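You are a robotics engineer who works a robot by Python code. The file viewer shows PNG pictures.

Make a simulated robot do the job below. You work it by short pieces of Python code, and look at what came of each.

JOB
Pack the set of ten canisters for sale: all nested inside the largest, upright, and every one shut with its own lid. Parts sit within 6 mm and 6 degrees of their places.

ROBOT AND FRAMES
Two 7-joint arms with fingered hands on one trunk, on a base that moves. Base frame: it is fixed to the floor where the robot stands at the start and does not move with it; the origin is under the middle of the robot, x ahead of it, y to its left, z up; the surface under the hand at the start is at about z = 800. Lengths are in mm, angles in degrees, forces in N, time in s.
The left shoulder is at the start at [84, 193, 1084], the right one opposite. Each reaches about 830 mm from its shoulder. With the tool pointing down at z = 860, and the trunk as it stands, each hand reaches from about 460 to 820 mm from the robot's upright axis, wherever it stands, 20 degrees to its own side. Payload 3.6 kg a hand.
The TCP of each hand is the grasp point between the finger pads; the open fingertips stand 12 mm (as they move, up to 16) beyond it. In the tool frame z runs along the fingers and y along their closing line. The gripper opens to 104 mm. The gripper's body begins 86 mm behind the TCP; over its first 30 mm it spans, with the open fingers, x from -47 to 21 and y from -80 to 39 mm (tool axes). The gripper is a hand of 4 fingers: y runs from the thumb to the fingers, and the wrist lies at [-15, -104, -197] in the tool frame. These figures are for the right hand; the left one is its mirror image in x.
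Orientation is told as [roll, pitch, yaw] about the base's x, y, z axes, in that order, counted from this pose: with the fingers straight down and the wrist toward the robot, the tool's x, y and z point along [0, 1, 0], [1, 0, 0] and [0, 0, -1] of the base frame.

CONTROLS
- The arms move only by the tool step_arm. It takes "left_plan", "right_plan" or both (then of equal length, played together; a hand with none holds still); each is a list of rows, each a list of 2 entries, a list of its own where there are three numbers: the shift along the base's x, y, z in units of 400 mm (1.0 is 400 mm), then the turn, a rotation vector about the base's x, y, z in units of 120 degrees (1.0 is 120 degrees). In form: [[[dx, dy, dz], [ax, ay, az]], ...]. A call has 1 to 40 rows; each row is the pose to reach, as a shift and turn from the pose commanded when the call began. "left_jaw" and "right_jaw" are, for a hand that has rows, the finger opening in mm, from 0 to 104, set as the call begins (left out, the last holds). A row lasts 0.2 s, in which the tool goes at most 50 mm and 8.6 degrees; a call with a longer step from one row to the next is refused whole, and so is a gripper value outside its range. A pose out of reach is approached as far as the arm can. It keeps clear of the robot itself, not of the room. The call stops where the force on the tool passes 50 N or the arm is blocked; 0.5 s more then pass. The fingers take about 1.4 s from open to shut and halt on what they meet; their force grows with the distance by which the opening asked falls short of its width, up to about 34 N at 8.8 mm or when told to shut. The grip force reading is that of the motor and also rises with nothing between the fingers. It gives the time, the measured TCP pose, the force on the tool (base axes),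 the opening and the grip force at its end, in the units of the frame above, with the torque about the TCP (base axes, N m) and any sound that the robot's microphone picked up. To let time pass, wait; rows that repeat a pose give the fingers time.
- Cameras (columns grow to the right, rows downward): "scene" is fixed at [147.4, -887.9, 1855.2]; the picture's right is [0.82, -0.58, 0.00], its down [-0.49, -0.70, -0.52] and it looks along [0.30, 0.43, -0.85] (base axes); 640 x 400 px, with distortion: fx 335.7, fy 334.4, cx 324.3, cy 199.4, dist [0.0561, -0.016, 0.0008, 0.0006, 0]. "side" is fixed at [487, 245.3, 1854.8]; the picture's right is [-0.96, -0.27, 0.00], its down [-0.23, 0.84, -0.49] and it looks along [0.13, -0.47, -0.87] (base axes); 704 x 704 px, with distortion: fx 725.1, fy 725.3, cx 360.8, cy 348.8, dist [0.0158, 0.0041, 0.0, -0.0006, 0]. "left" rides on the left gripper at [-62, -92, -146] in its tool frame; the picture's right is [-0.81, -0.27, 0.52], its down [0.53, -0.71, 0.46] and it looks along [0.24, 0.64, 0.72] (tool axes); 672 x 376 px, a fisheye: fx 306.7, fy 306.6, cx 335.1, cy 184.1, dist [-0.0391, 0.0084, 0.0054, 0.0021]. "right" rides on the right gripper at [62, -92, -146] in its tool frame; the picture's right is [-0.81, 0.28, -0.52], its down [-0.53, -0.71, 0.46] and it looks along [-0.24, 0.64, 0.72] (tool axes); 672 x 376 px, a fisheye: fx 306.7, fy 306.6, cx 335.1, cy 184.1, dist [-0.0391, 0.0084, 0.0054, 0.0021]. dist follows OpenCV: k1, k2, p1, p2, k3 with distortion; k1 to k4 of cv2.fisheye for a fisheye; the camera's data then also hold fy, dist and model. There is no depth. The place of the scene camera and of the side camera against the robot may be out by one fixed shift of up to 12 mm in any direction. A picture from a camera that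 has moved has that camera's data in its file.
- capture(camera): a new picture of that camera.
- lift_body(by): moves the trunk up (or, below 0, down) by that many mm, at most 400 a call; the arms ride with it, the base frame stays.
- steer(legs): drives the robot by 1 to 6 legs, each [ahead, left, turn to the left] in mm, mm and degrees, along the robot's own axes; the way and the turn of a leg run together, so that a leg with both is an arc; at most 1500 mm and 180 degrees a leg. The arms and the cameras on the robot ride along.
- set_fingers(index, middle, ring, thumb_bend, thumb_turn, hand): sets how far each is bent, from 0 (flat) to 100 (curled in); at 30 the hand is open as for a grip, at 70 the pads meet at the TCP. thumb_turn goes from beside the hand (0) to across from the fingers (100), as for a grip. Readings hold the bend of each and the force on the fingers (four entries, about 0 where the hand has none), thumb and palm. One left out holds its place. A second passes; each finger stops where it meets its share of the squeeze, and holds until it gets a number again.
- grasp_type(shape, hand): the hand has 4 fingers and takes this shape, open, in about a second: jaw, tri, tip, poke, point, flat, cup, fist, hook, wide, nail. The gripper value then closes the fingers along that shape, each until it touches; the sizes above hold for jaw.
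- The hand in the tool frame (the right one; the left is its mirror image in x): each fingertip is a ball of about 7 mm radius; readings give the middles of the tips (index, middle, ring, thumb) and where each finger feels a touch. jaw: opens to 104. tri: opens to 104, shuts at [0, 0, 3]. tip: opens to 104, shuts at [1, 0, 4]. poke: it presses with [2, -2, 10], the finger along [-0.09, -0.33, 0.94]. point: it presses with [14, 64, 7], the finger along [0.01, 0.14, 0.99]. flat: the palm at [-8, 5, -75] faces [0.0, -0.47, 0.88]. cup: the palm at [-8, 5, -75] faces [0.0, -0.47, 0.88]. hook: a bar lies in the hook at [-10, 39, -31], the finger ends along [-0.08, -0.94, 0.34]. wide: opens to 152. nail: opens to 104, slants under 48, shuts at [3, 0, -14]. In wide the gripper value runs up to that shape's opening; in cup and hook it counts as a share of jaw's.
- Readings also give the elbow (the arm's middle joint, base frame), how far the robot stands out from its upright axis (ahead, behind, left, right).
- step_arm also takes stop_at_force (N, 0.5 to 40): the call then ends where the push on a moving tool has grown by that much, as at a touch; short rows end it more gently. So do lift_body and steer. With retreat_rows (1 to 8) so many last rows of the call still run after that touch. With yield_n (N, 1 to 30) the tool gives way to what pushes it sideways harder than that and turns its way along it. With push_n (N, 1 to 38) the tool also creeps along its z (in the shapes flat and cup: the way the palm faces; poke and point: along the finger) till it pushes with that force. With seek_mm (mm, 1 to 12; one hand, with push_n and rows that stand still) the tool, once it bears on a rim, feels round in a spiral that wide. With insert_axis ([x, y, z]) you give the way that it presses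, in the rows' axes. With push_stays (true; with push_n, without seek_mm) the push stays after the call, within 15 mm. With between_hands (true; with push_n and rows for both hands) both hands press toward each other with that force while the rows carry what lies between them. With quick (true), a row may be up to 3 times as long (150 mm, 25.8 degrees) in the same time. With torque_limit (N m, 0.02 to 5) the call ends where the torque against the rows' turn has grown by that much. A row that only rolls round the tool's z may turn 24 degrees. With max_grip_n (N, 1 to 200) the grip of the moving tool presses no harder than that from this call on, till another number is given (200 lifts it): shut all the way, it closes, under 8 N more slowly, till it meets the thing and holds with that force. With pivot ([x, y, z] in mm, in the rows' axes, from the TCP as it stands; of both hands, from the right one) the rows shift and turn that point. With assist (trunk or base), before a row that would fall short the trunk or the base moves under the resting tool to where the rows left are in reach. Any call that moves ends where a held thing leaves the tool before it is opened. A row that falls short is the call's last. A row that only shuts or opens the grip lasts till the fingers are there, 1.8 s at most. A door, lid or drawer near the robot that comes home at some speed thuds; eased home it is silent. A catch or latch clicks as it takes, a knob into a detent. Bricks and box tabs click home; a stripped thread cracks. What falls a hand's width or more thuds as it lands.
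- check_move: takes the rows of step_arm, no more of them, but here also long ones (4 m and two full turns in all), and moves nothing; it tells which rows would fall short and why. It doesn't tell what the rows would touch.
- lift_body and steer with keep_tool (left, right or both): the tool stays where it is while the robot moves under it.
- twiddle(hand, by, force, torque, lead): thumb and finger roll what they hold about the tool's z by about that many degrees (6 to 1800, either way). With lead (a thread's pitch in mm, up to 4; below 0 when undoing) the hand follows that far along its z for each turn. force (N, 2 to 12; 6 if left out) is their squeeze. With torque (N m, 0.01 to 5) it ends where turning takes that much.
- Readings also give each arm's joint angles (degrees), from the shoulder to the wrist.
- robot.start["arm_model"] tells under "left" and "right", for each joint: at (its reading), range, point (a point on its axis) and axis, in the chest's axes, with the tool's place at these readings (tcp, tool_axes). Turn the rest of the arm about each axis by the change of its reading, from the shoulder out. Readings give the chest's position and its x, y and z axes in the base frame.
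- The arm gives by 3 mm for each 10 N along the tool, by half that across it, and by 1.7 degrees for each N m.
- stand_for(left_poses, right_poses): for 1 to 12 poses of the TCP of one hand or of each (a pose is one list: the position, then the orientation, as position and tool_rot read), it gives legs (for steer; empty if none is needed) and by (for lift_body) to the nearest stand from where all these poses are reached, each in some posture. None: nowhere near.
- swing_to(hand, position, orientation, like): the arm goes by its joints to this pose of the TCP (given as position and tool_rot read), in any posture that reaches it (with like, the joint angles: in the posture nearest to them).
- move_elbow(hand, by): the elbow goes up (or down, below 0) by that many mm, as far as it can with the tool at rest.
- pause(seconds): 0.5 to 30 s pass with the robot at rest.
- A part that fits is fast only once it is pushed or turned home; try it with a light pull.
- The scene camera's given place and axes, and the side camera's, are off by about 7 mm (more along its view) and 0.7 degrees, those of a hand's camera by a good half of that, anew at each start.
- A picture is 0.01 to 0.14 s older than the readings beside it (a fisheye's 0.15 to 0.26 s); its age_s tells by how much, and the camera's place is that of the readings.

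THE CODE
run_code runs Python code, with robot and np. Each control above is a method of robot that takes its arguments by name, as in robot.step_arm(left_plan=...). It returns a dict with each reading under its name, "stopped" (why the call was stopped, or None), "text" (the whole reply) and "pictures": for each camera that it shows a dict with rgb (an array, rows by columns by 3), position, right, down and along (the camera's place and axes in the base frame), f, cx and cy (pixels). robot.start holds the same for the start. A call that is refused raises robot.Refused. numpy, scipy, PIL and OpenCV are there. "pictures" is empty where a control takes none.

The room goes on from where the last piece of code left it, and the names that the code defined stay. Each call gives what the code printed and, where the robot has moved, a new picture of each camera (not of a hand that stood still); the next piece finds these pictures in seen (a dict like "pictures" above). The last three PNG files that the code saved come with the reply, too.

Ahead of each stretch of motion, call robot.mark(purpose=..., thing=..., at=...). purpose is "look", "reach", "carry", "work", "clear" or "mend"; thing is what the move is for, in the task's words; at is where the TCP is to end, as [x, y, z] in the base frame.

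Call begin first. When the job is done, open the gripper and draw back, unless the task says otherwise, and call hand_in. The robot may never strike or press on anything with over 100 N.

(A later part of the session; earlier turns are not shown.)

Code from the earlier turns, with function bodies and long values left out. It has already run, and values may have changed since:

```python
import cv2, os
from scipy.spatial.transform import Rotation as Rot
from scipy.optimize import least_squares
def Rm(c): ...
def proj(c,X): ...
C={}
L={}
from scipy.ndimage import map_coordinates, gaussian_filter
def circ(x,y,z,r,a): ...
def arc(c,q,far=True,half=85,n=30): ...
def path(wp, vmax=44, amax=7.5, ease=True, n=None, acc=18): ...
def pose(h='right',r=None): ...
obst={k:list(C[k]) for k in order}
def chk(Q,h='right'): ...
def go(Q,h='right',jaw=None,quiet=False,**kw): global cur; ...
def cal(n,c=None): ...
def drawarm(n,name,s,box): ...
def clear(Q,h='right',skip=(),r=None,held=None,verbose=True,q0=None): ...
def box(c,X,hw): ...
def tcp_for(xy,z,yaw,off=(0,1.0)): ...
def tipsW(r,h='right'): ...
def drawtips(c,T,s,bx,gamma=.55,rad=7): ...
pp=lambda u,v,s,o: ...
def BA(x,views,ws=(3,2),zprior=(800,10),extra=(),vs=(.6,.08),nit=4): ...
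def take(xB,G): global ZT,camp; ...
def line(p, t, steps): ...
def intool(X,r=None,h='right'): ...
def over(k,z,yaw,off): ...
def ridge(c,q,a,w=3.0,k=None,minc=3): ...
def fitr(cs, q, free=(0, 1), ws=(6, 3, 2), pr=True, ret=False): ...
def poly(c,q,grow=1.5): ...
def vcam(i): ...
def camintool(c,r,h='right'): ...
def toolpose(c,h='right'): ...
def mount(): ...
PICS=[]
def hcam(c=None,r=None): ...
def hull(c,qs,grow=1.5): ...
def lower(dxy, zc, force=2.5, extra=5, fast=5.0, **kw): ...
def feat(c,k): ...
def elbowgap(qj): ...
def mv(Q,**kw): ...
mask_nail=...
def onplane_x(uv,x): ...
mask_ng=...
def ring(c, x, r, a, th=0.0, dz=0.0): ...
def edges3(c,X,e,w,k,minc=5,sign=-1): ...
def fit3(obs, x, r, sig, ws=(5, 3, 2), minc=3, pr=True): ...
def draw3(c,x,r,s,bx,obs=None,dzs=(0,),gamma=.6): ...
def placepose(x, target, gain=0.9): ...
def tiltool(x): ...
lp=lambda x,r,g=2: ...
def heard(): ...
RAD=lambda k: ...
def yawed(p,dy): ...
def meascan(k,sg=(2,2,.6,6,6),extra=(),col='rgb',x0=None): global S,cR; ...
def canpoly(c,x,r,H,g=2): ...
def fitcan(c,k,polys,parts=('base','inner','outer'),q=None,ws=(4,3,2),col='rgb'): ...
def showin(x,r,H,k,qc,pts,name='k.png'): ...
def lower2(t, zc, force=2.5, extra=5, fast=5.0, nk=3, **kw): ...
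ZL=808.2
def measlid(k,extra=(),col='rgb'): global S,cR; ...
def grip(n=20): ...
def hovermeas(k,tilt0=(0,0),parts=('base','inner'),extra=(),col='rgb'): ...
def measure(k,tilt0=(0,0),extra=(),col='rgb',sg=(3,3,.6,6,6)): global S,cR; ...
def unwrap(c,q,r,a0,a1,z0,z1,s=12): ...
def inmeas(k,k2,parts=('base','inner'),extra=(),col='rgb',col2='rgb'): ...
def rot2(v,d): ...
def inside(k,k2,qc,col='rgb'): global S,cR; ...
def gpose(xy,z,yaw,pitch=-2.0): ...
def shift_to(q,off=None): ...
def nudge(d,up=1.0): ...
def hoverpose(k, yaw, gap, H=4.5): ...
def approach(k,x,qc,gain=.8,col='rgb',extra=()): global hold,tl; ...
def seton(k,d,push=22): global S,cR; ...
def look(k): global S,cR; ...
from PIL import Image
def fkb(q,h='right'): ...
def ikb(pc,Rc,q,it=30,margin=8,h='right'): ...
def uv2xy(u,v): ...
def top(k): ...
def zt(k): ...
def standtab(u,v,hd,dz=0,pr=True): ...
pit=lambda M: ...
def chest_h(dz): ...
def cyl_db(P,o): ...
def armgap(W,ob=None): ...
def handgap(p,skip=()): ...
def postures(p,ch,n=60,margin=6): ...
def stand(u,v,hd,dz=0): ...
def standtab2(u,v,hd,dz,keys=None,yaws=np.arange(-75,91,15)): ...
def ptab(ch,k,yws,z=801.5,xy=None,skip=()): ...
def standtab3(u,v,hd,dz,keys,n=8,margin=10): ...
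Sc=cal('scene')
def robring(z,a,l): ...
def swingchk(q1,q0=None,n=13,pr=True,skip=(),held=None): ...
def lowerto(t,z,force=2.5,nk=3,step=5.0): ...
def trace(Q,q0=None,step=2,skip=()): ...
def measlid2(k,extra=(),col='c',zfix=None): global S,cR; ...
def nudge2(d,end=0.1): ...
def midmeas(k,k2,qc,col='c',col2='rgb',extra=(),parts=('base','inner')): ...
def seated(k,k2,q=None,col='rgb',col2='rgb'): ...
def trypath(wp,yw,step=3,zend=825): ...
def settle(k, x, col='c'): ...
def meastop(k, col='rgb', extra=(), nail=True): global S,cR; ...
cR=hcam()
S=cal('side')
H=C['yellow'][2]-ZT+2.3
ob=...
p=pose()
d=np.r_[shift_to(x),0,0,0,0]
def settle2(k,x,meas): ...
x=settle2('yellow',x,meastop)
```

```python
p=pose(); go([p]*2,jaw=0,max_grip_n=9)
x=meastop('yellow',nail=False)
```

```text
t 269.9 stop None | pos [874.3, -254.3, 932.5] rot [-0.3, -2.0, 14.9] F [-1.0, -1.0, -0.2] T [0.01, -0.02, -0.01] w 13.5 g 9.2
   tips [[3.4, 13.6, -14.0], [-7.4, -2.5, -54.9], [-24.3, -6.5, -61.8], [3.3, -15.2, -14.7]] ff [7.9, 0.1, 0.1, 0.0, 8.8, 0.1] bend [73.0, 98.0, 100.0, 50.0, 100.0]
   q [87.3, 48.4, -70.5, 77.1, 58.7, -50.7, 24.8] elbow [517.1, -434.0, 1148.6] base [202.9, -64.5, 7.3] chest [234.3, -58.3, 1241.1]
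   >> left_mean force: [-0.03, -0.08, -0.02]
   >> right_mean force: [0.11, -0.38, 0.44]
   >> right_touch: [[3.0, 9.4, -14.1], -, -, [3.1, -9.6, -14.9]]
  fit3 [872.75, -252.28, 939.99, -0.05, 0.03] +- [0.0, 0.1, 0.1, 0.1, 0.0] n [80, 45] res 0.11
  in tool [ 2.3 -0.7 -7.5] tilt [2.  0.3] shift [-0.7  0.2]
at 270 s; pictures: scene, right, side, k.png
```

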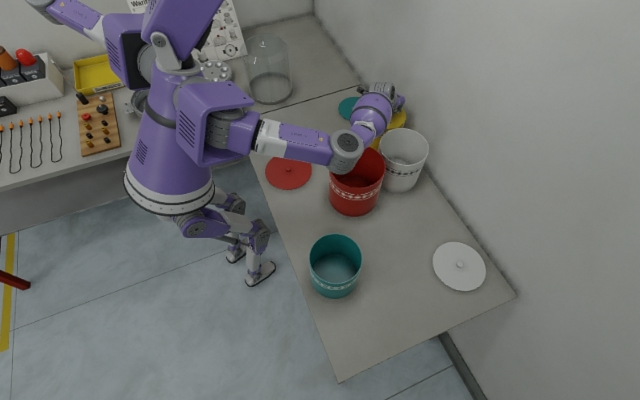

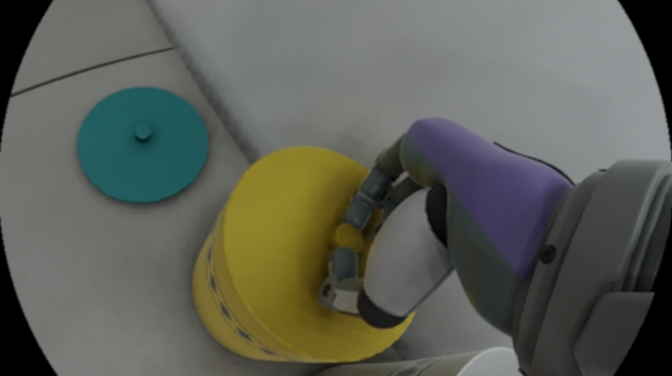

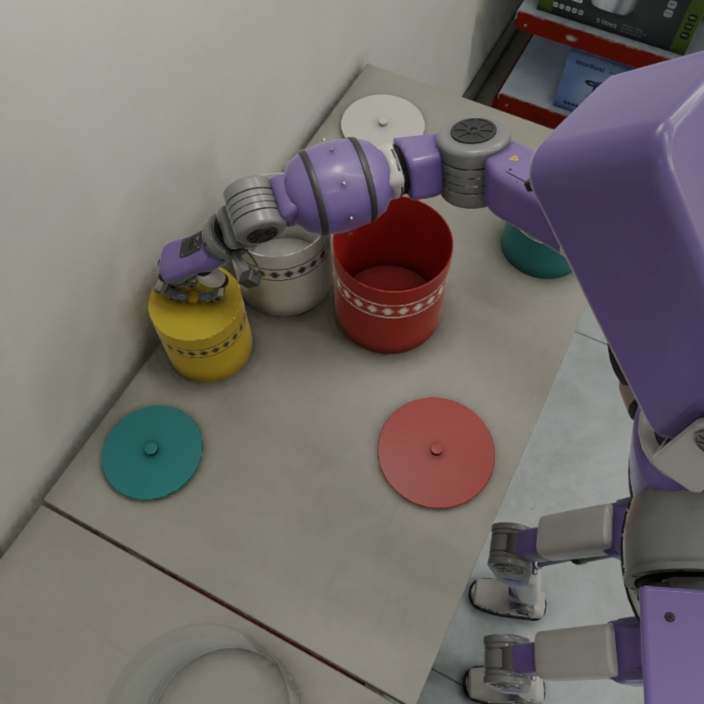

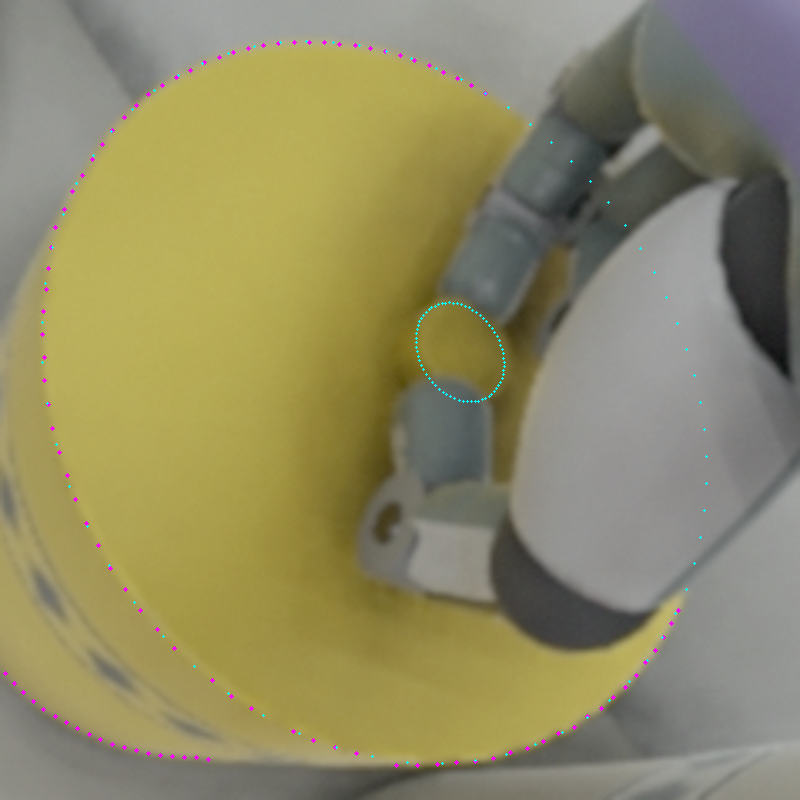

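```python
hold=np.array([2.3,-.6,-6.3]); tl=np.array([2.5,1.5]); H=C['yellow'][2]-ZT+2.3; p=pose(); ob_y=obst.pop('yellow',None)
def carry_y(p,yw):
    t=hoverpose('teal',yw,24,H=H)
    Q=path([p,np.r_[p[:2]+[-4,6],1040,p[3:]],np.r_[p[:2]+[-45,-5],1135,yawed(p,4)],np.r_[660,-440,1146,t[3],t[4],15+(yw-15)*.55],np.r_[t[:2]+[50,22],1138,t[3],t[4],yw-3],t],acc=10,vmax=40)
    return Q,t
for yw in (45,60,75):
    Q,t=carry_y(p+[0,0,18,0,0,0],yw); Qa=np.vstack([Q,[t-[0,0,d,0,0,0] for d in (45,90,135,173)]]); print(yw); clear(Q,held=(70,130)); trace(Qa,step=4,skip=['teal']); chk(Qa)
```

```text
45
rows 24 ikerr 0.1 {'hand': (71, 'white', 0), 'fore': (102, 'red', 0), 'upper': (139, 'red', 0), 'held': (20, 'white', 5)} q [112. 138. -78.  93. 129. -94. -77.] elbow [  97. -503. 1239.]
0 [ 874 -253  960    0   -2   15] q [ 90  49 -70  79  60 -54  24] elb [ 517 -435 1159] e 0.0 arm 102 hand (71, 'white')
4 [ 860 -250 1085    0   -2   16] q [102  51 -66  84  67 -69  23] elb [ 520 -444 1207] e 0.0 arm 151 hand (149, 'white')
8 [ 763 -324 1143   -1   -2   24] q [103  72 -60 102  83 -73  12] elb [ 434 -518 1229] e 0.0 arm 200 hand (174, 'red')
12 [ 660 -440 1146   -2   -2   32] q [ 98  99 -59 107 106 -68 -16] elb [ 297 -559 1254] e 0.0 arm 232 hand (164, 'red')
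16 [ 533 -529 1144   -2   -2   37] q [104 122 -68 105 125 -74 -45] elb [ 176 -542 1264] e 0.0 arm 269 hand (171, 'red')
20 [ 408 -597 1132   -2   -2   43] q [110 135 -73  96 130 -91 -69] elb [ 110 -511 1249] e 0.0 arm 281 hand (223, 'red')
24 [ 374 -611 1063   -2   -2   45] q [116 139 -86  94 127 -90 -81] elb [  93 -500 1222] e 0.0 arm 233 hand (205, 'red')
27 [ 374 -611  935   -2   -2   45] q [ 125  139 -107   91  120  -79  -91] elb [  98 -497 1174] e 0.0 arm 126 hand (166, 'red')
check: every row is in reach
60
rows 24 ikerr 0.1 {'hand': (71, 'white', 0), 'fore': (102, 'red', 0), 'upper': (139, 'red', 0), 'held': (20, 'white', 5)} q [ 108.  133.  -78.   88.  132. -101.  -90.] elbow [ 120. -517. 1251.]
0 [ 874 -253  960    0   -2   15] q [ 90  49 -70  79  60 -54  24] elb [ 517 -435 1159] e 0.0 arm 102 hand (71, 'white')
4 [ 860 -250 1085    0   -2   16] q [102  51 -66  84  67 -69  23] elb [ 520 -444 1207] e 0.0 arm 151 hand (149, 'white')
8 [ 763 -324 1143   -1   -2   27] q [102  72 -59 101  85 -73   8] elb [ 435 -518 1229] e 0.0 arm 200 hand (174, 'red')
12 [ 660 -440 1146   -2   -2   40] q [ 98  98 -58 103 112 -70 -26] elb [ 306 -558 1253] e 0.0 arm 230 hand (164, 'red')
16 [ 533 -529 1144   -2   -2   50] q [102 118 -67 100 130 -81 -58] elb [ 196 -548 1267] e 0.0 arm 264 hand (171, 'red')
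20 [ 408 -596 1132   -2   -2   58] q [106 130 -73  90 134 -99 -83] elb [ 134 -524 1260] e 0.0 arm 282 hand (224, 'red')
24 [ 375 -610 1063   -2   -2   60] q [112 134 -86  89 130 -97 -94] elb [ 116 -515 1236] e 0.0 arm 234 hand (208, 'red')
27 [ 375 -610  935   -2   -2   60] q [ 121  133 -109   86  124  -84 -105] elb [ 124 -517 1193] e 0.0 arm 126 hand (169, 'red')
check: every row is in reach
75
rows 24 ikerr 0.1 {'hand': (71, 'white', 0), 'fore': (102, 'red', 0), 'upper': (139, 'red', 0), 'held': (20, 'white', 5)} q [ 105.  129.  -77.   84.  133. -108. -103.] elbow [ 143. -528. 1262.]
0 [ 874 -253  960    0   -2   15] q [ 90  49 -70  79  60 -54  24] elb [ 517 -435 1159] e 0.0 arm 102 hand (71, 'white')
4 [ 860 -250 1085    0   -2   16] q [102  51 -66  84  67 -69  23] elb [ 520 -444 1207] e 0.0 arm 151 hand (149, 'white')
8 [ 763 -324 1143   -1   -2   30] q [102  72 -59 100  87 -73   4] elb [ 436 -517 1228] e 0.0 arm 199 hand (174, 'red')
12 [ 660 -440 1146   -2   -2   48] q [ 97  95 -57  99 116 -74 -36] elb [ 318 -557 1250] e 0.0 arm 228 hand (164, 'red')
16 [ 533 -528 1144   -2   -2   63] q [ 99 114 -65  94 133 -89 -70] elb [ 220 -553 1268] e 0.0 arm 258 hand (171, 'red')
20 [ 408 -595 1132   -2   -2   73] q [ 103  126  -72   85  135 -106  -95] elb [ 159 -535 1268] e 0.0 arm 280 hand (226, 'red')
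24 [ 375 -610 1063   -2   -2   75] q [ 108  129  -86   85  131 -103 -107] elb [ 140 -528 1248] e 0.0 arm 235 hand (212, 'red')
27 [ 375 -610  935   -2   -2   75] q [ 116  126 -110   82  126  -89 -118] elb [ 151 -533 1211] e 0.0 arm 126 hand (171, 'red')
check: every row is in reach
at 270 s; pictures: scene, side
```

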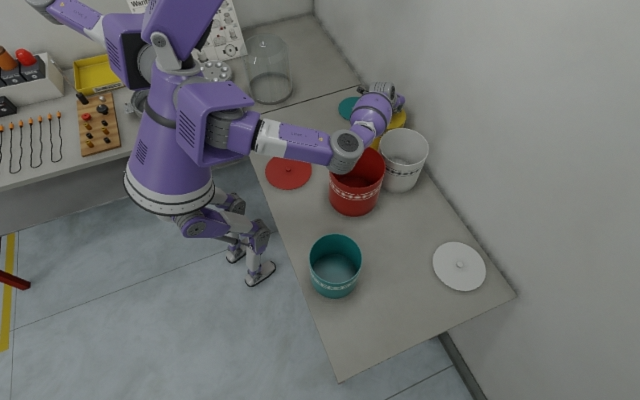

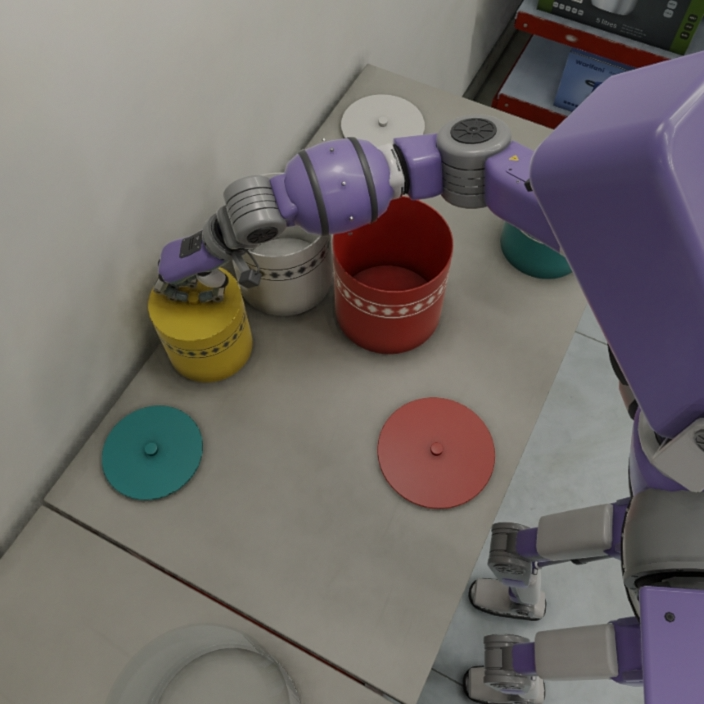

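```python
robot.mark(purpose='carry',thing='shut yellow canister into the teal canister',at=[374.,-611.,935.])
p=pose(); yaw_pick=p[5]
mv([p+[0,0,d,0,0,0] for d in (-.5,-.5,-.5,2,7,13,18,20,20)],jaw=0,max_grip_n=20)
x,r,H,b,ob=meascan('yellow',col='rgb')
Image.fromarray(cR['rgb']).resize((1344,752),Image.LANCZOS).save('k.png')
```

```text
t 272.1 stop None | pos [874.1, -253.2, 952.4] rot [-0.1, -1.7, 14.9] F [0.2, 0.3, -7.4] T [0.02, -0.02, 0.0] w 10.6 g 20.3
   tips [[2.9, 13.4, -13.1], [-7.6, -2.4, -57.4], [-25.2, -4.2, -66.3], [2.1, -14.7, -13.8]] ff [16.6, 0.0, 0.0, 0.1, 16.3, 0.0] bend [73.0, 100.0, 100.0, 50.0, 100.0]
   q [89.0, 48.8, -69.6, 78.3, 60.0, -53.5, 24.4] elbow [515.6, -434.8, 1153.9] base [203.0, -64.5, 7.3] chest [234.9, -59.0, 1241.0]
   >> right_touch: [[2.0, 8.2, -11.0], -, -, [2.3, -10.3, -13.4]]
  fit3 [872.29, -251.58, 957.79, -1.15, -0.08] +- [0.1, 0.1, 0.1, 0.1, 0.0] n [79, 45] res 0.11
  in tool [ 2.  -1.2 -5.4] tilt [ 1.9 -1. ] bottom [ 872.5 -254.3  821.7]
at 272 s; pictures: scene, right, side, k.png
```

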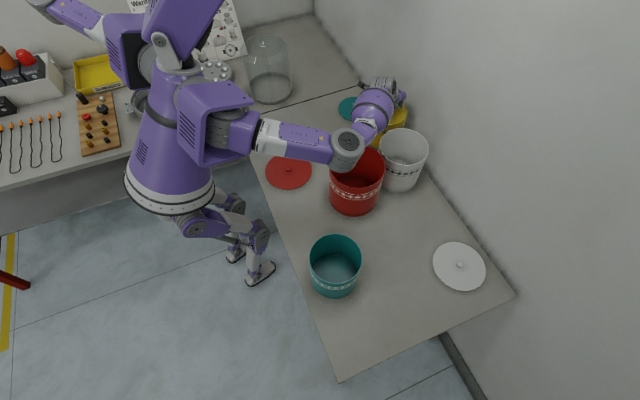

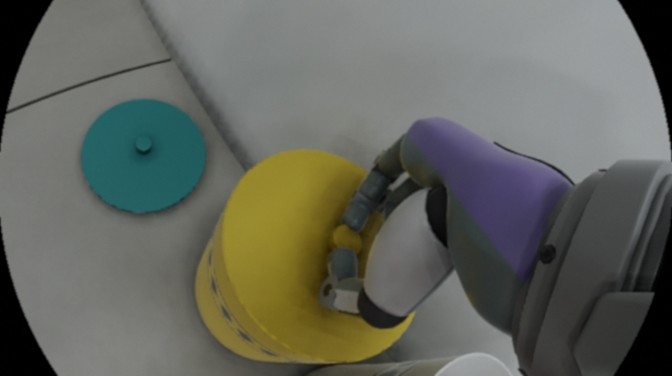

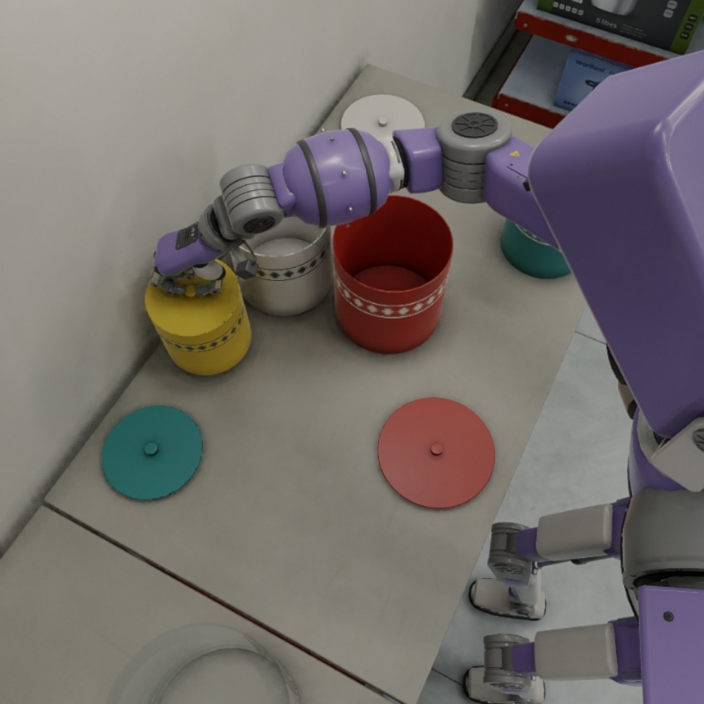

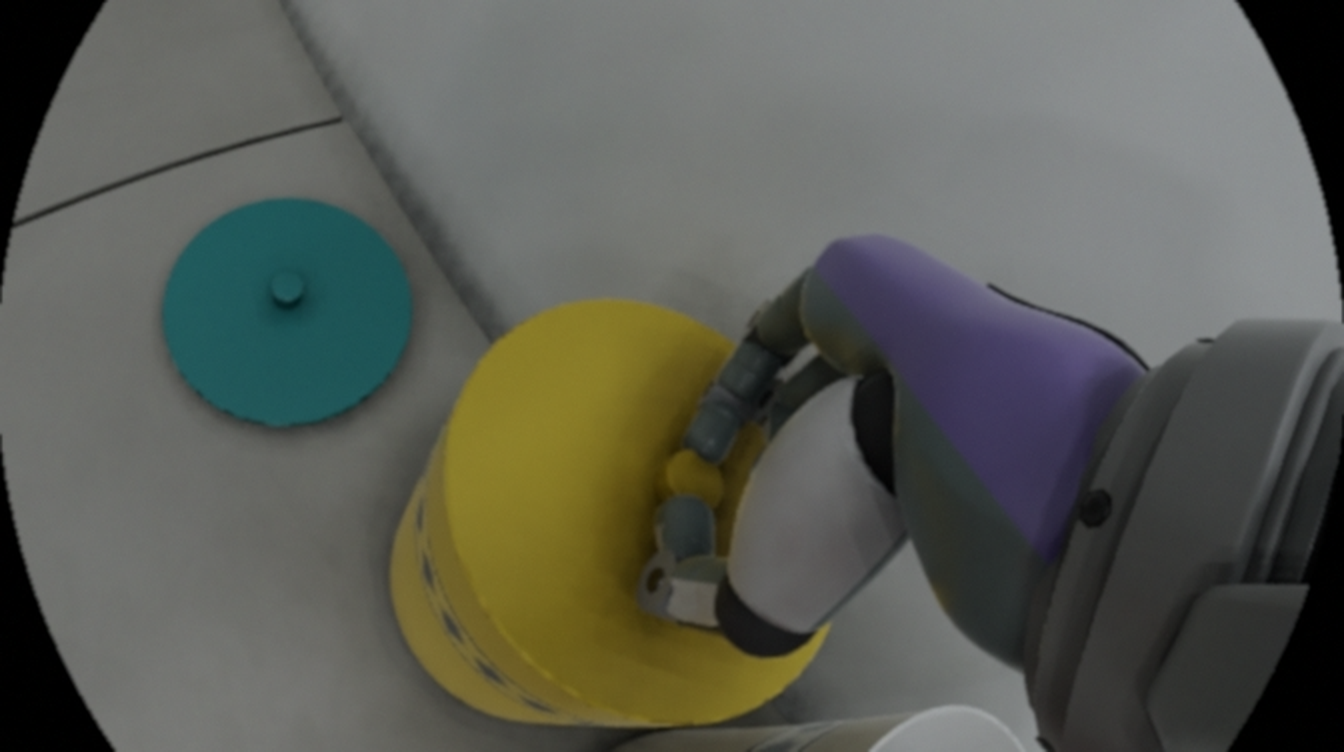

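```python
print([(i,round(r_['time'],1)) for i,(c_,r_) in enumerate(PICS)][-40:])
def knobview(i,X0,hs=(9,12),rk=9,half=22,sc_=12):
    c_,r_=PICS[i]; c=hcam(c_,r_); u=proj(c,np.array([X0])+[0,0,5])[0]; x0,y0=int(u[0]-half),int(u[1]-half)
    im=c['rgb'][max(y0,0):y0+2*half,x0:x0+2*half].astype(float); y0=max(y0,0)
    g=im.mean(2); lo,hi=np.percentile(g,[1,99]); g=np.clip((g-lo)/(hi-lo),0,1)*255
    g=cv2.resize(g.astype(np.uint8),None,fx=sc_,fy=sc_,interpolation=cv2.INTER_CUBIC); g=np.dstack([g]*3).copy(); a=np.linspace(0,6.28,40)
    for h,cl in zip((0,)+tuple(hs),((255,0,0),(0,255,0),(0,160,255))):
        for q_ in (proj(c,circ(X0[0],X0[1],X0[2]+h,rk,a))-[x0,y0]+.5)*sc_: cv2.circle(g,(int(q_[0]),int(q_[1])),1,cl,-1)
    return cv2.resize(g,(528,528))
def idx(t): return min(range(len(PICS)),key=lambda i:abs(PICS[i][1]['time']-t))
ims=[]
for t_,k,col in ((204.2,'purple','c'),(244.2,'yellow','c'),(244.2,'red','c'),(205.6,'yellow','c'),(257.1,'teal','c'),(169.6,'orange','c')):
    i=idx(t_); c=hcam(*PICS[i]); x0=np.r_[{'purple':[537,-571],'yellow':[392.5,-421.5],'orange':[716.6,-243]}.get(k,L[k][:2]),ZL,0,0]
    xk,ob=fit3([(c,col,mask_nail,None,2,0)],x0,RAD(k)+.1,[5,5,3,.3,.3],ws=(6,3,2)); ims.append(knobview(i,xk[:3]))
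Image.fromarray(np.vstack([np.hstack(ims[:3]),np.hstack(ims[3:])])).save('a.png')
```

```text
[(51, 183.9), (52, 185.4), (53, 187.7), (54, 192.8), (55, 195.9), (56, 199.7), (57, 204.2), (58, 204.2), (59, 205.6), (60, 205.6), (61, 205.6), (62, 208.3), (63, 209.4), (64, 211.4), (65, 216.3), (66, 217.5), (67, 220.7), (68, 222.1), (69, 225.9), (70, 232.6), (71, 236.0), (72, 240.3), (73, 244.2), (74, 245.6), (75, 247.5), (76, 249.8), (77, 253.8), (78, 255.1), (79, 257.1), (80, 258.2), (81, 258.2), (82, 260.1), (83, 261.0), (84, 261.7), (85, 264.0), (86, 265.4), (87, 266.5), (88, 268.2), (89, 269.9), (90, 272.1)]
  fit3 [536.63, -570.62, 806.63, -0.09, -0.04] +- [0.1, 0.1, 0.2, 0.2, 0.2] n [97] res 0.08
  fit3 [392.66, -421.66, 808.28, -0.09, 0.24] +- [0.1, 0.1, 0.1, 0.2, 0.1] n [83] res 0.10
  fit3 [474.85, -169.49, 806.0, -0.26, 0.12] +- [0.6, 0.3, 0.8, 0.3, 0.2] n [55] res 0.08
  fit3 [392.89, -417.04, 809.68, -0.18, -0.07] +- [0.2, 1.8, 1.1, 0.2, 0.1] n [71] res 0.07
  fit3 [888.73, -53.04, 805.73, -0.29, -0.2] +- [0.1, 0.1, 0.3, 0.1, 0.1] n [120] res 0.06
  fit3 [716.95, -242.69, 807.71, 0.25, 0.13] +- [0.1, 0.1, 0.2, 0.2, 0.2] n [80] res 0.07
at 272 s; pictures: a.png
```

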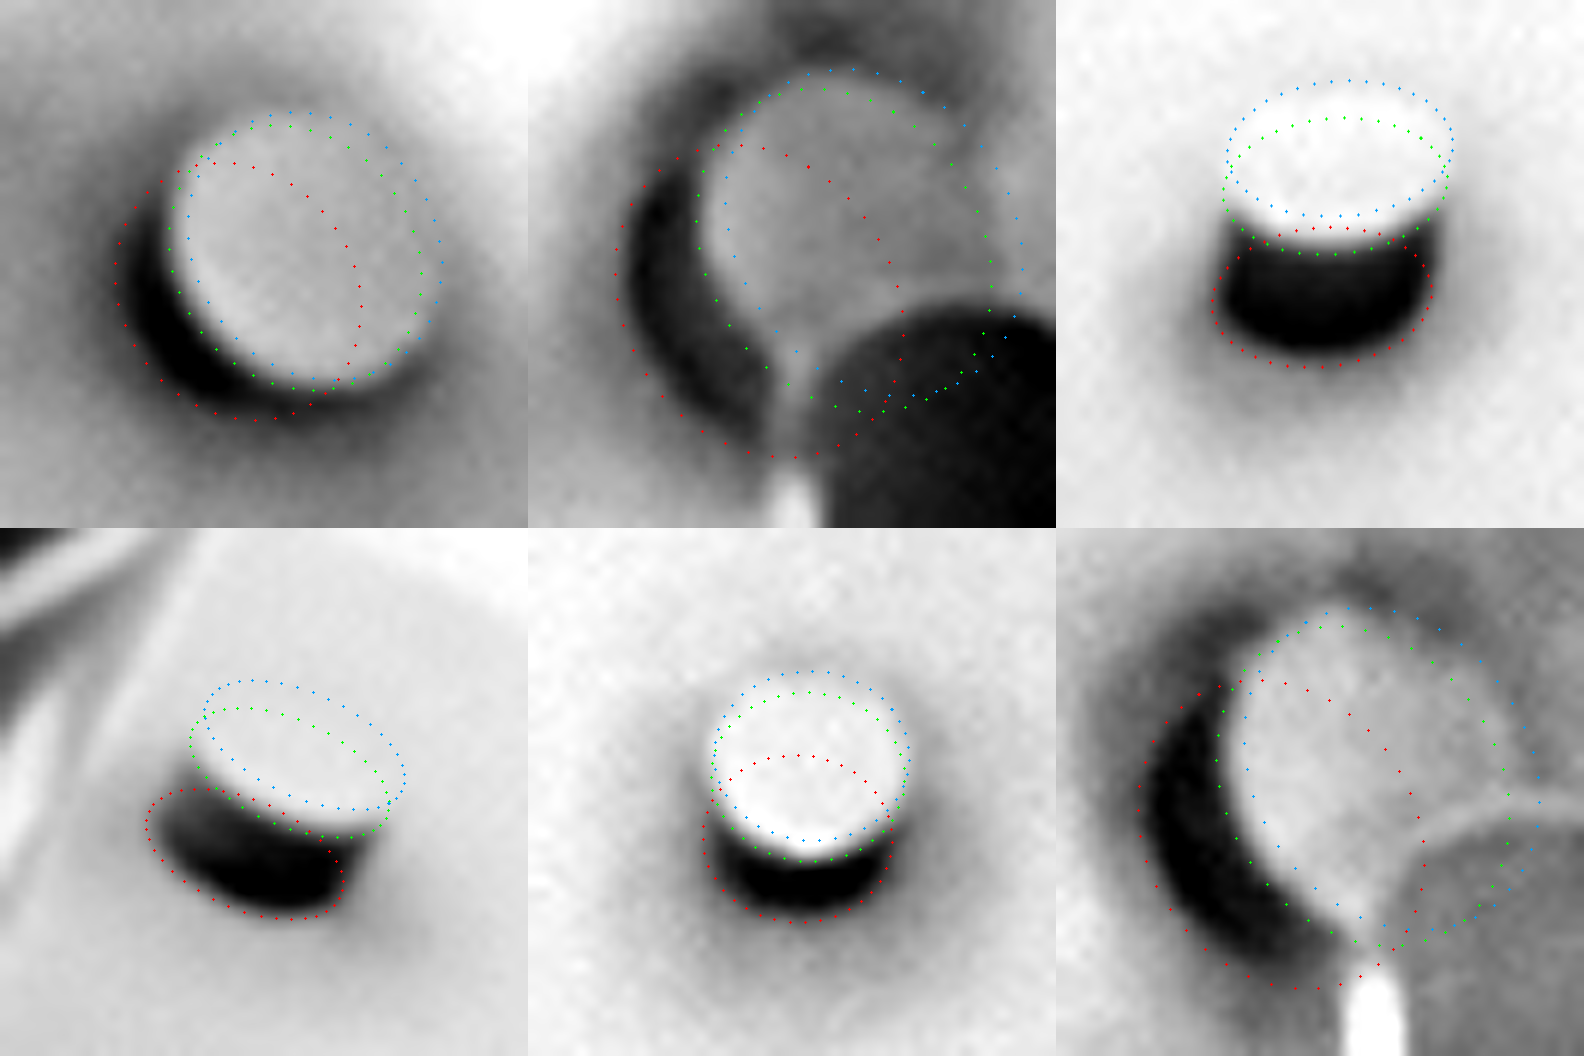

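```python
hold=intool(x); tl=np.array([2.2,0.5]); p=pose()
t=hoverpose('teal',50,24,H=H)
Q=path([p,np.r_[p[:2]+[-2,8],1045,p[3:]],np.r_[p[:2]+[-42,0],1138,yawed(p,4)],np.r_[660,-440,1147,t[3],t[4],34],np.r_[t[:2]+[50,22],1138,t[3],t[4],47],t],acc=10,vmax=42)
w=clear(Q,held=(70,131)); assert w['held'][0]>18
mv(Q); x,H,qc=inmeas('yellow','teal',col='rgb',col2='rgb')
```

```text
rows 23 ikerr 0.1 {'hand': (73, 'white', 0), 'fore': (103, 'red', 0), 'upper': (139, 'red', 0), 'held': (24, 'teal', 22)} q [110. 136. -78.  91. 131. -97. -81.] elbow [ 106. -509. 1246.]
t 277.6 stop None | pos [373.6, -610.5, 1105.7] rot [-0.6, -2.7, 49.9] F [0.9, 0.6, -7.4] T [-0.03, -0.05, -0.04] w 9.0 g 20.1
   tips [[3.5, 11.8, -13.4], [-7.6, -2.4, -57.4], [-25.2, -4.2, -66.3], [3.3, -15.4, -12.6]] ff [15.1, 0.1, 0.0, 0.0, 15.2, 0.1] bend [74.0, 100.0, 100.0, 50.0, 100.0]
   q [112.2, 135.8, -78.3, 90.6, 129.7, -97.3, -80.9] elbow [102.9, -509.5, 1236.0] base [203.0, -64.5, 7.3] chest [234.4, -60.2, 1241.9]
   >> right_touch: [[3.4, 7.0, -7.6], -, -, [3.0, -10.9, -5.9]]
  fit3 [371.09, -610.25, 1111.05, 0.0, 0.0] +- [2.0, 2.0, 0.6, 6.0, 6.0] n [0, 0] res 0.00
  in tool [ 2.  -1.2 -5.4] tilt [2.7 0.6] bottom [ 371.1 -610.2  974.9]
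  can teal [372.04, -609.81, 954.35] n [0, 0] res []
  can teal [372.04, -609.81, 954.35] n [0] res []
  can teal [372.04, -609.81, 954.35] n [0] res []
  bottom-can [-1.  -0.4] gap 20.5
at 279 s; pictures: scene, right, side, k.png
```

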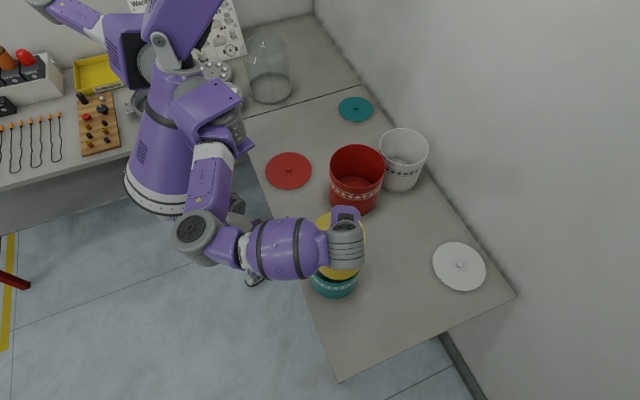

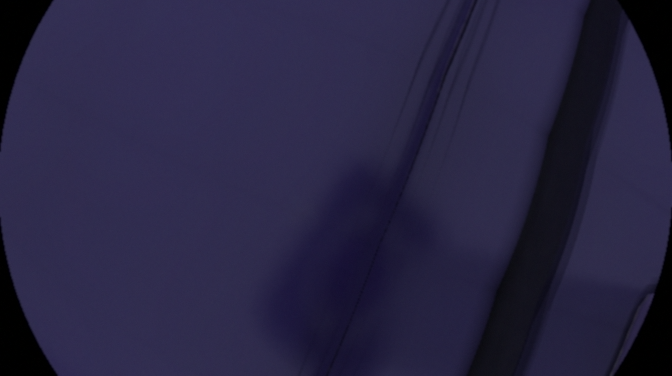

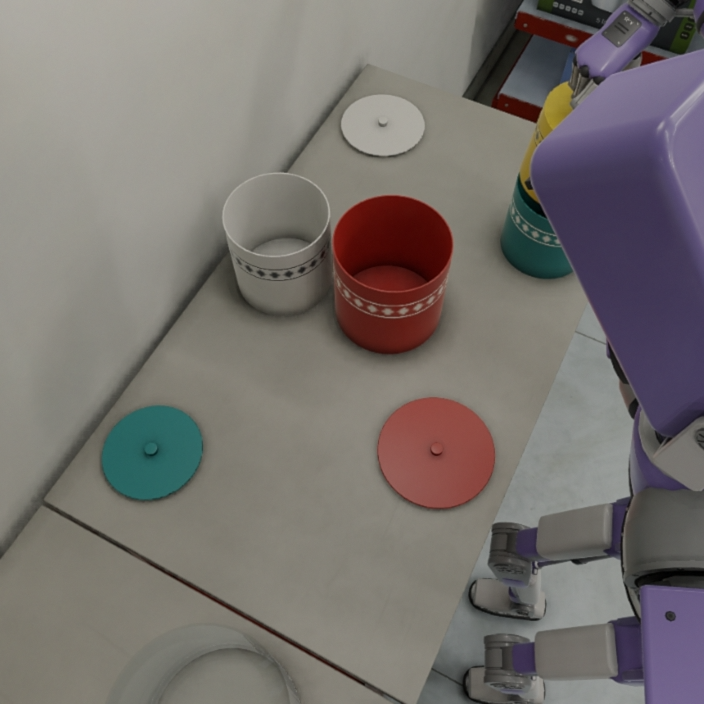

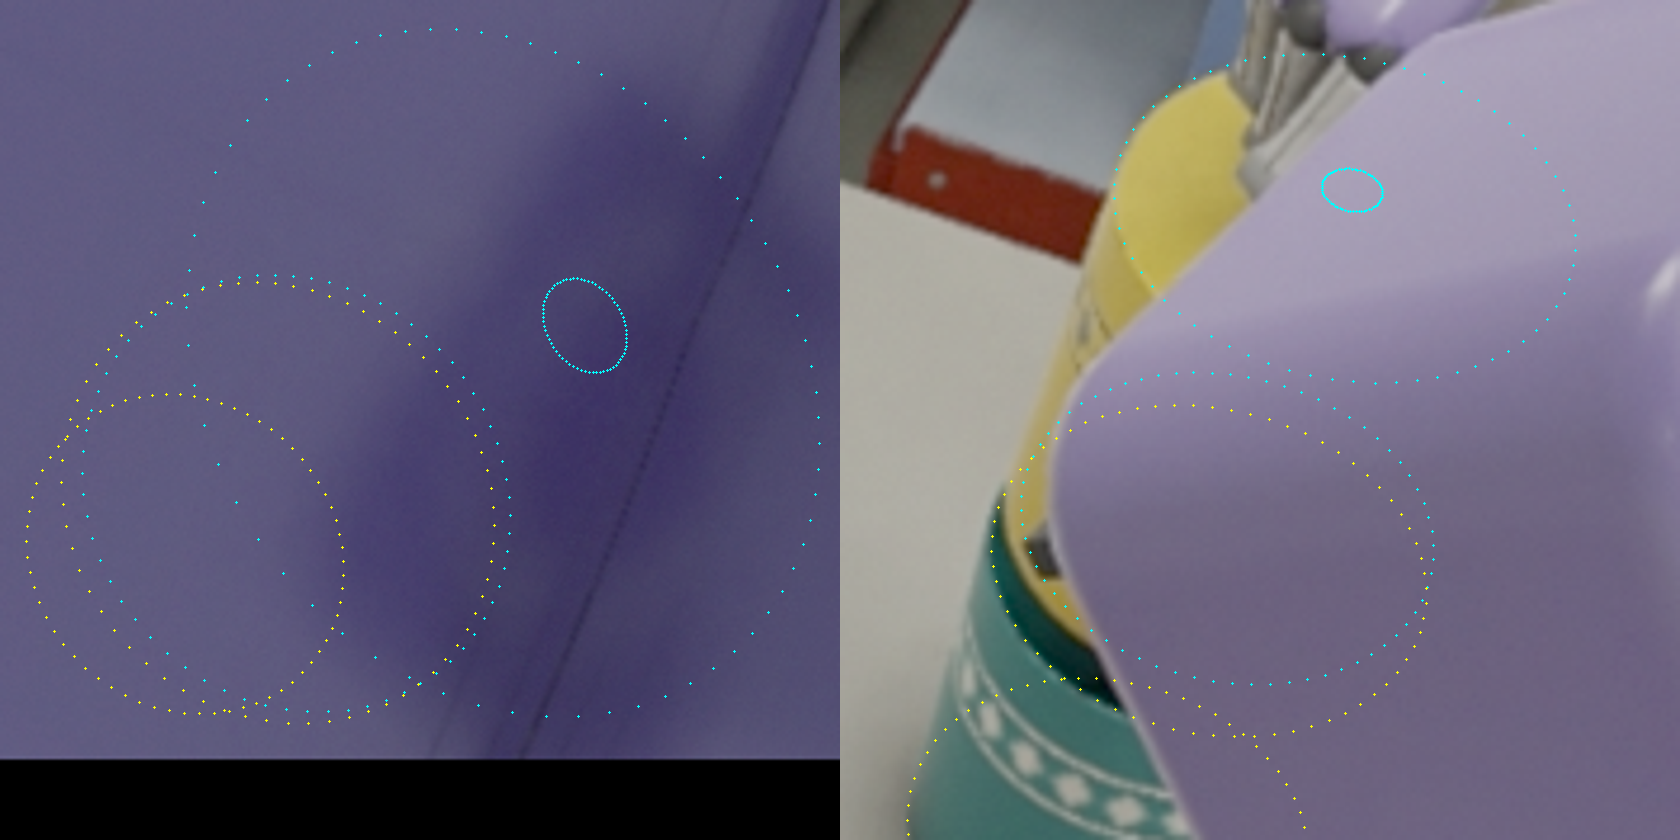

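```python
def reuse(c,name): d={k:v for k,v in c.items() if not k.startswith('_f')}; d['rgb']=seen[name]['rgb']; return d
S2=reuse(S,'side'); Sc2=reuse(Sc,'scene'); Sold=S
def crop2(c,x,r,H,qt,rt,size=800):
    a=np.linspace(0,6.28,60); Xs=[ring(c,x,r,a)[0],ring(c,x,r,a,0,H)[0],circ(qt[0],qt[1],qt[2],rt,a),circ(qt[0],qt[1],ZT,rt,a)]
    U_=[proj(c,X) for X in Xs]; A=np.vstack(U_); lo=np.maximum(A.min(0)-6,0).astype(int); w=int(max(A.max(0)+6-lo)); s=size/w
    im=cv2.resize(c['rgb'][lo[1]:lo[1]+w,lo[0]:lo[0]+w],(size,size),interpolation=cv2.INTER_CUBIC); im=(255*(im/255.)**.75).astype(np.uint8)
    for u,cl in zip(U_,((0,255,255),(0,0,255),(255,0,0),(255,0,255))):
        for q_ in (u-lo+.5)*s: cv2.circle(im,(int(q_[0]),int(q_[1])),1,cl,-1)
    return im
qt=np.array(C['teal'][:3])
Image.fromarray(np.hstack([crop2(c,x,69,H,qt,76) for c in (Sc2,S2)])).save('a.png')
print(np.abs(S2['rgb'][80:220,515:580].astype(int)-Sold['rgb'][80:220,515:580]).mean())
```

```text
1.6364102564102565
at 279 s; pictures: a.png
```

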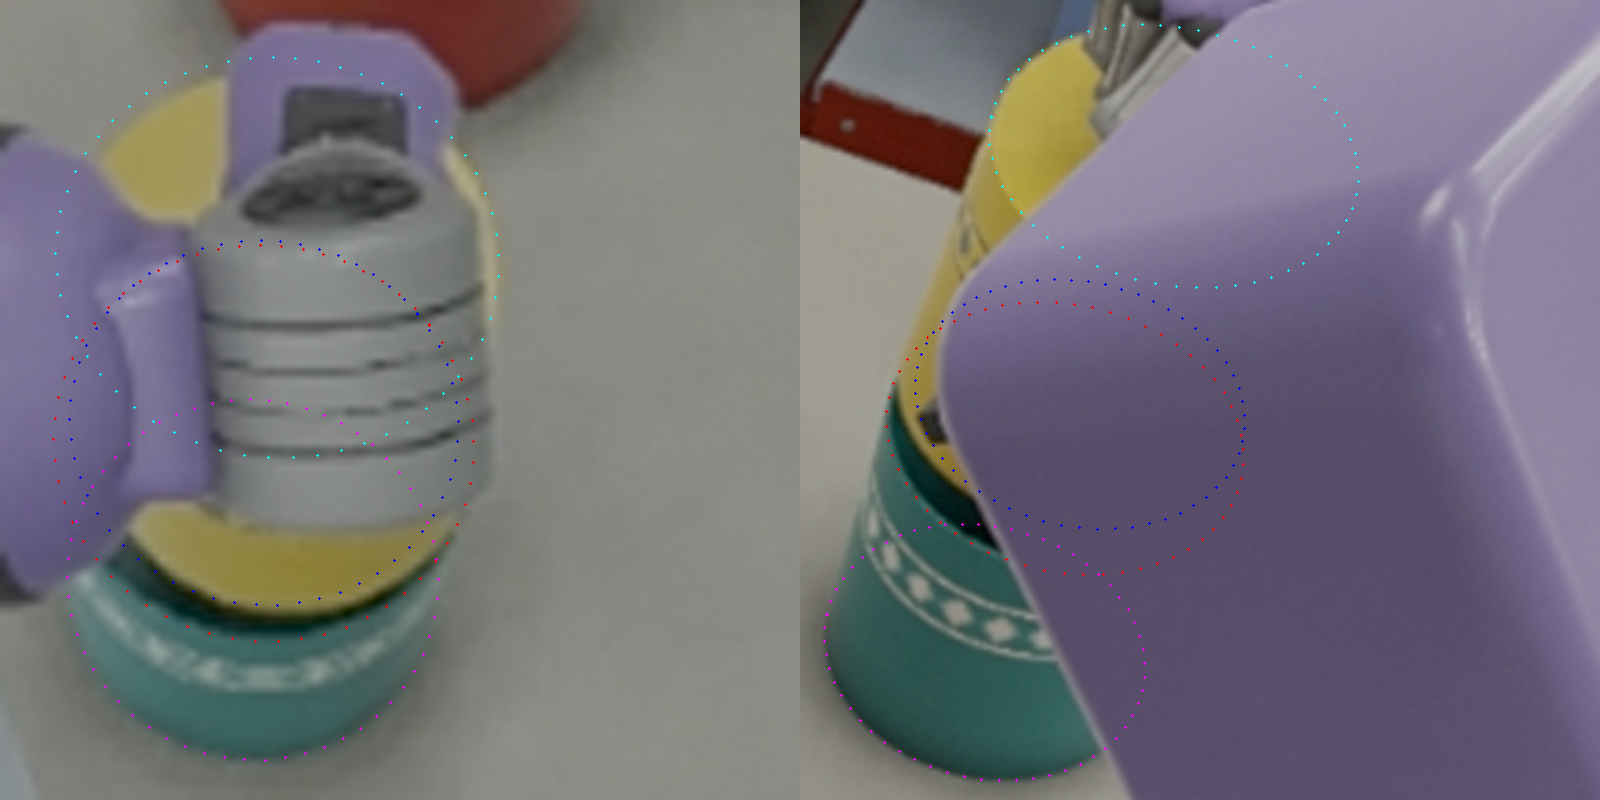

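```python
def cropxf(c,x,r,H,qt,rt,size=800):
    a=np.linspace(0,6.28,60); A=np.vstack([proj(c,X) for X in [ring(c,x,r,a)[0],ring(c,x,r,a,0,H)[0],circ(qt[0],qt[1],qt[2],rt,a),circ(qt[0],qt[1],ZT,rt,a)]]); lo=np.maximum(A.min(0)-6,0).astype(int); w=int(max(A.max(0)+6-lo)); return lo,size/w
x_pred=x.copy(); XF={id(c):cropxf(c,x_pred,69,H,qt,76) for c in (Sc2,S2)}
def yel(c):
    if '_fY' not in c: im=c['rgb'].astype(float); c['_fY']=gaussian_filter(np.clip((im[...,0]*.7+im[...,1]*.3-im[...,2]),0,None),.5)
    return c['_fY']
def yedge(c,X,e,w):
    uv=proj(c,X); tg=np.cross([0,0,1.],e); t_=proj(c,X+tg*.1)-uv; n=np.c_[t_[:,1],-t_[:,0]]; n/=np.linalg.norm(n,axis=1)[:,None]; n*=np.sign(((proj(c,X+e*.1)-uv)*n).sum(1))[:,None]
    s=np.arange(-w-1.5,w+1.51,.25); pts=uv[:,None]+s[None,:,None]*n[:,None]; pr=map_coordinates(yel(c),[pts[...,1],pts[...,0]],order=1)
    g=np.clip(pr[:,:-4]-pr[:,4:],0,None); sm=s[2:-2]; j=g.argmax(1); gm=g.max(1); ww=np.clip(g-.5*gm[:,None],0,None)*(np.abs(sm[None]-sm[j][:,None])<=2)
    return uv+((ww*sm).sum(1)/np.maximum(ww.sum(1),1e-9))[:,None]*n,n,gm>6
groups=[(Sc2,0,(112,215,60,160)),(Sc2,0,(465,520,170,320)),(Sc2,H,(140,435,525,630)),(S2,0,(185,275,30,125)),(S2,H,(90,165,400,490))]
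a=np.linspace(0,2*np.pi,150,endpoint=False); xf=x_pred+[0,0,-3,-1.5,-1.5]
for w in (4,3,2):
    ob=[]
    for c,dz,bx_ in groups:
        X,e=ring(c,xf,69,a,0,dz); uv,n,ok=yedge(c,X,e,w); lo,s=XF[id(c)]; cu=(uv-lo+.5)*s
        ok&=(cu[:,0]>bx_[0])&(cu[:,0]<bx_[1])&(cu[:,1]>bx_[2])&(cu[:,1]<bx_[3]); ob.append((c,dz,a[ok],uv[ok],n[ok]))
    f=lambda p_:np.concatenate([((proj(c,ring(c,p_,69,aa,0,dz)[0])-uv)*n).sum(1) for c,dz,aa,uv,n in ob]+[.3*(p_-x_pred)/[2,2,4,3,3]])
    s_=least_squares(f,xf,loss='soft_l1',f_scale=.3); xf=s_.x
b=xf[:3]-H*Rot.from_rotvec(np.radians([xf[3],xf[4],0])).apply([0,0,1.])
print(xf,[len(o[2]) for o in ob],np.median(np.abs(s_.fun)),'in tool',intool(xf),tiltool(xf),'bottom',b,'rel',b-qt)
for c in (Sc2,S2):
    q_,_=fitcan(c,'teal',[np.array(np.array(pl_)/XF[id(c)][1]+XF[id(c)][0]) for pl_ in ([[(0,0),(800,0),(800,560),(0,640)]] if c is Sc2 else [[(120,380),(800,0),(800,800),(300,800)]])],('base',),col='c',ws=(3,2))
Image.fromarray(np.hstack([crop2(c,xf,69,H,qt,76) for c in (Sc2,S2)])).save('a.png')
```

```text
[ 371.5 -612.6 1103.9   -1.1   -3.1] [15, 18, 41, 22, 18] 0.1618499183131972 in tool [ 0.2 -3.1  1.7] [ 1.5 -2.5] bottom [ 378.9 -615.3  967.9] rel [ 6.9 -5.5 13.6]
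  can teal [372.34, -608.87, 954.35] n [36] res [-0.0]
  can teal [372.05, -609.88, 954.35] n [34] res [-0.0]
at 279 s; pictures: a.png
```

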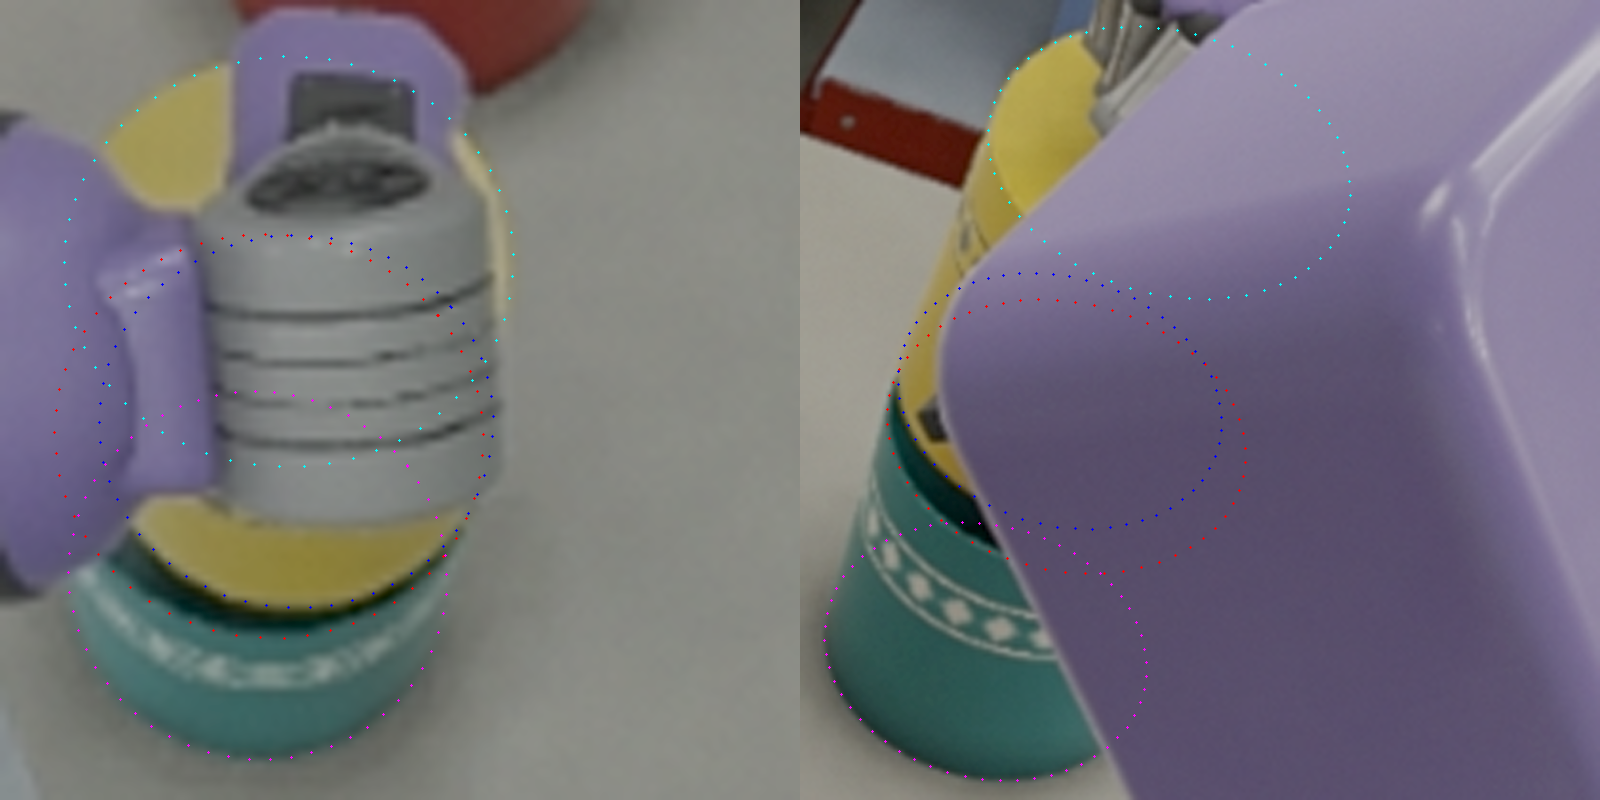

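```python
p=pose(); d=np.array([-6.2,5.2])
Q=[p+np.r_[d*s,-z,0,0,0] for s,z in ((.33,1),(.67,2.5),(1,5),(1,9.5),(1,14.5),(1,19.5),(1,24))]
r_=go(Q,stop_at_force=4,quiet=True); print(r_['time'],r_['stopped'],pose(),r_['right_force'],r_['right_width'],r_['right_finger forces'])
if not r_['stopped']:
    p2=pose(); zs=[10,28,52,77,98,114,124,129]
    go([p2+np.r_[np.array([3,-1.5])*z/129,-z,0,0,0] for z in zs])
```

```text
280.6 None [ 368.5 -606.1 1084.9   -0.6   -2.7   49.9] [0.8, -0.5, -7.4] 9.1 [15.9, 0.0, 0.0, 0.1, 16.3, 0.0]
t 282.9 stop None | pos [371.9, -605.9, 956.5] rot [-0.6, -2.7, 49.9] F [-0.1, -0.3, -7.7] T [0.02, 0.02, -0.03] w 9.1 g 20.1
   tips [[3.7, 12.5, -12.5], [-7.6, -2.4, -57.4], [-25.2, -4.2, -66.3], [4.1, -16.1, -14.4]] ff [16.4, 0.0, 0.0, 0.0, 16.7, 0.0] bend [73.0, 100.0, 100.0, 50.0, 100.0]
   q [123.1, 138.3, -104.1, 91.2, 121.3, -83.5, -92.8] elbow [100.4, -497.0, 1185.2] base [202.9, -64.5, 7.3] chest [234.3, -60.1, 1241.9]
   >> right_touch: [[3.6, 8.2, -6.5], -, -, [2.3, -10.8, -6.9]]
at 283 s; pictures: scene, right, side
```

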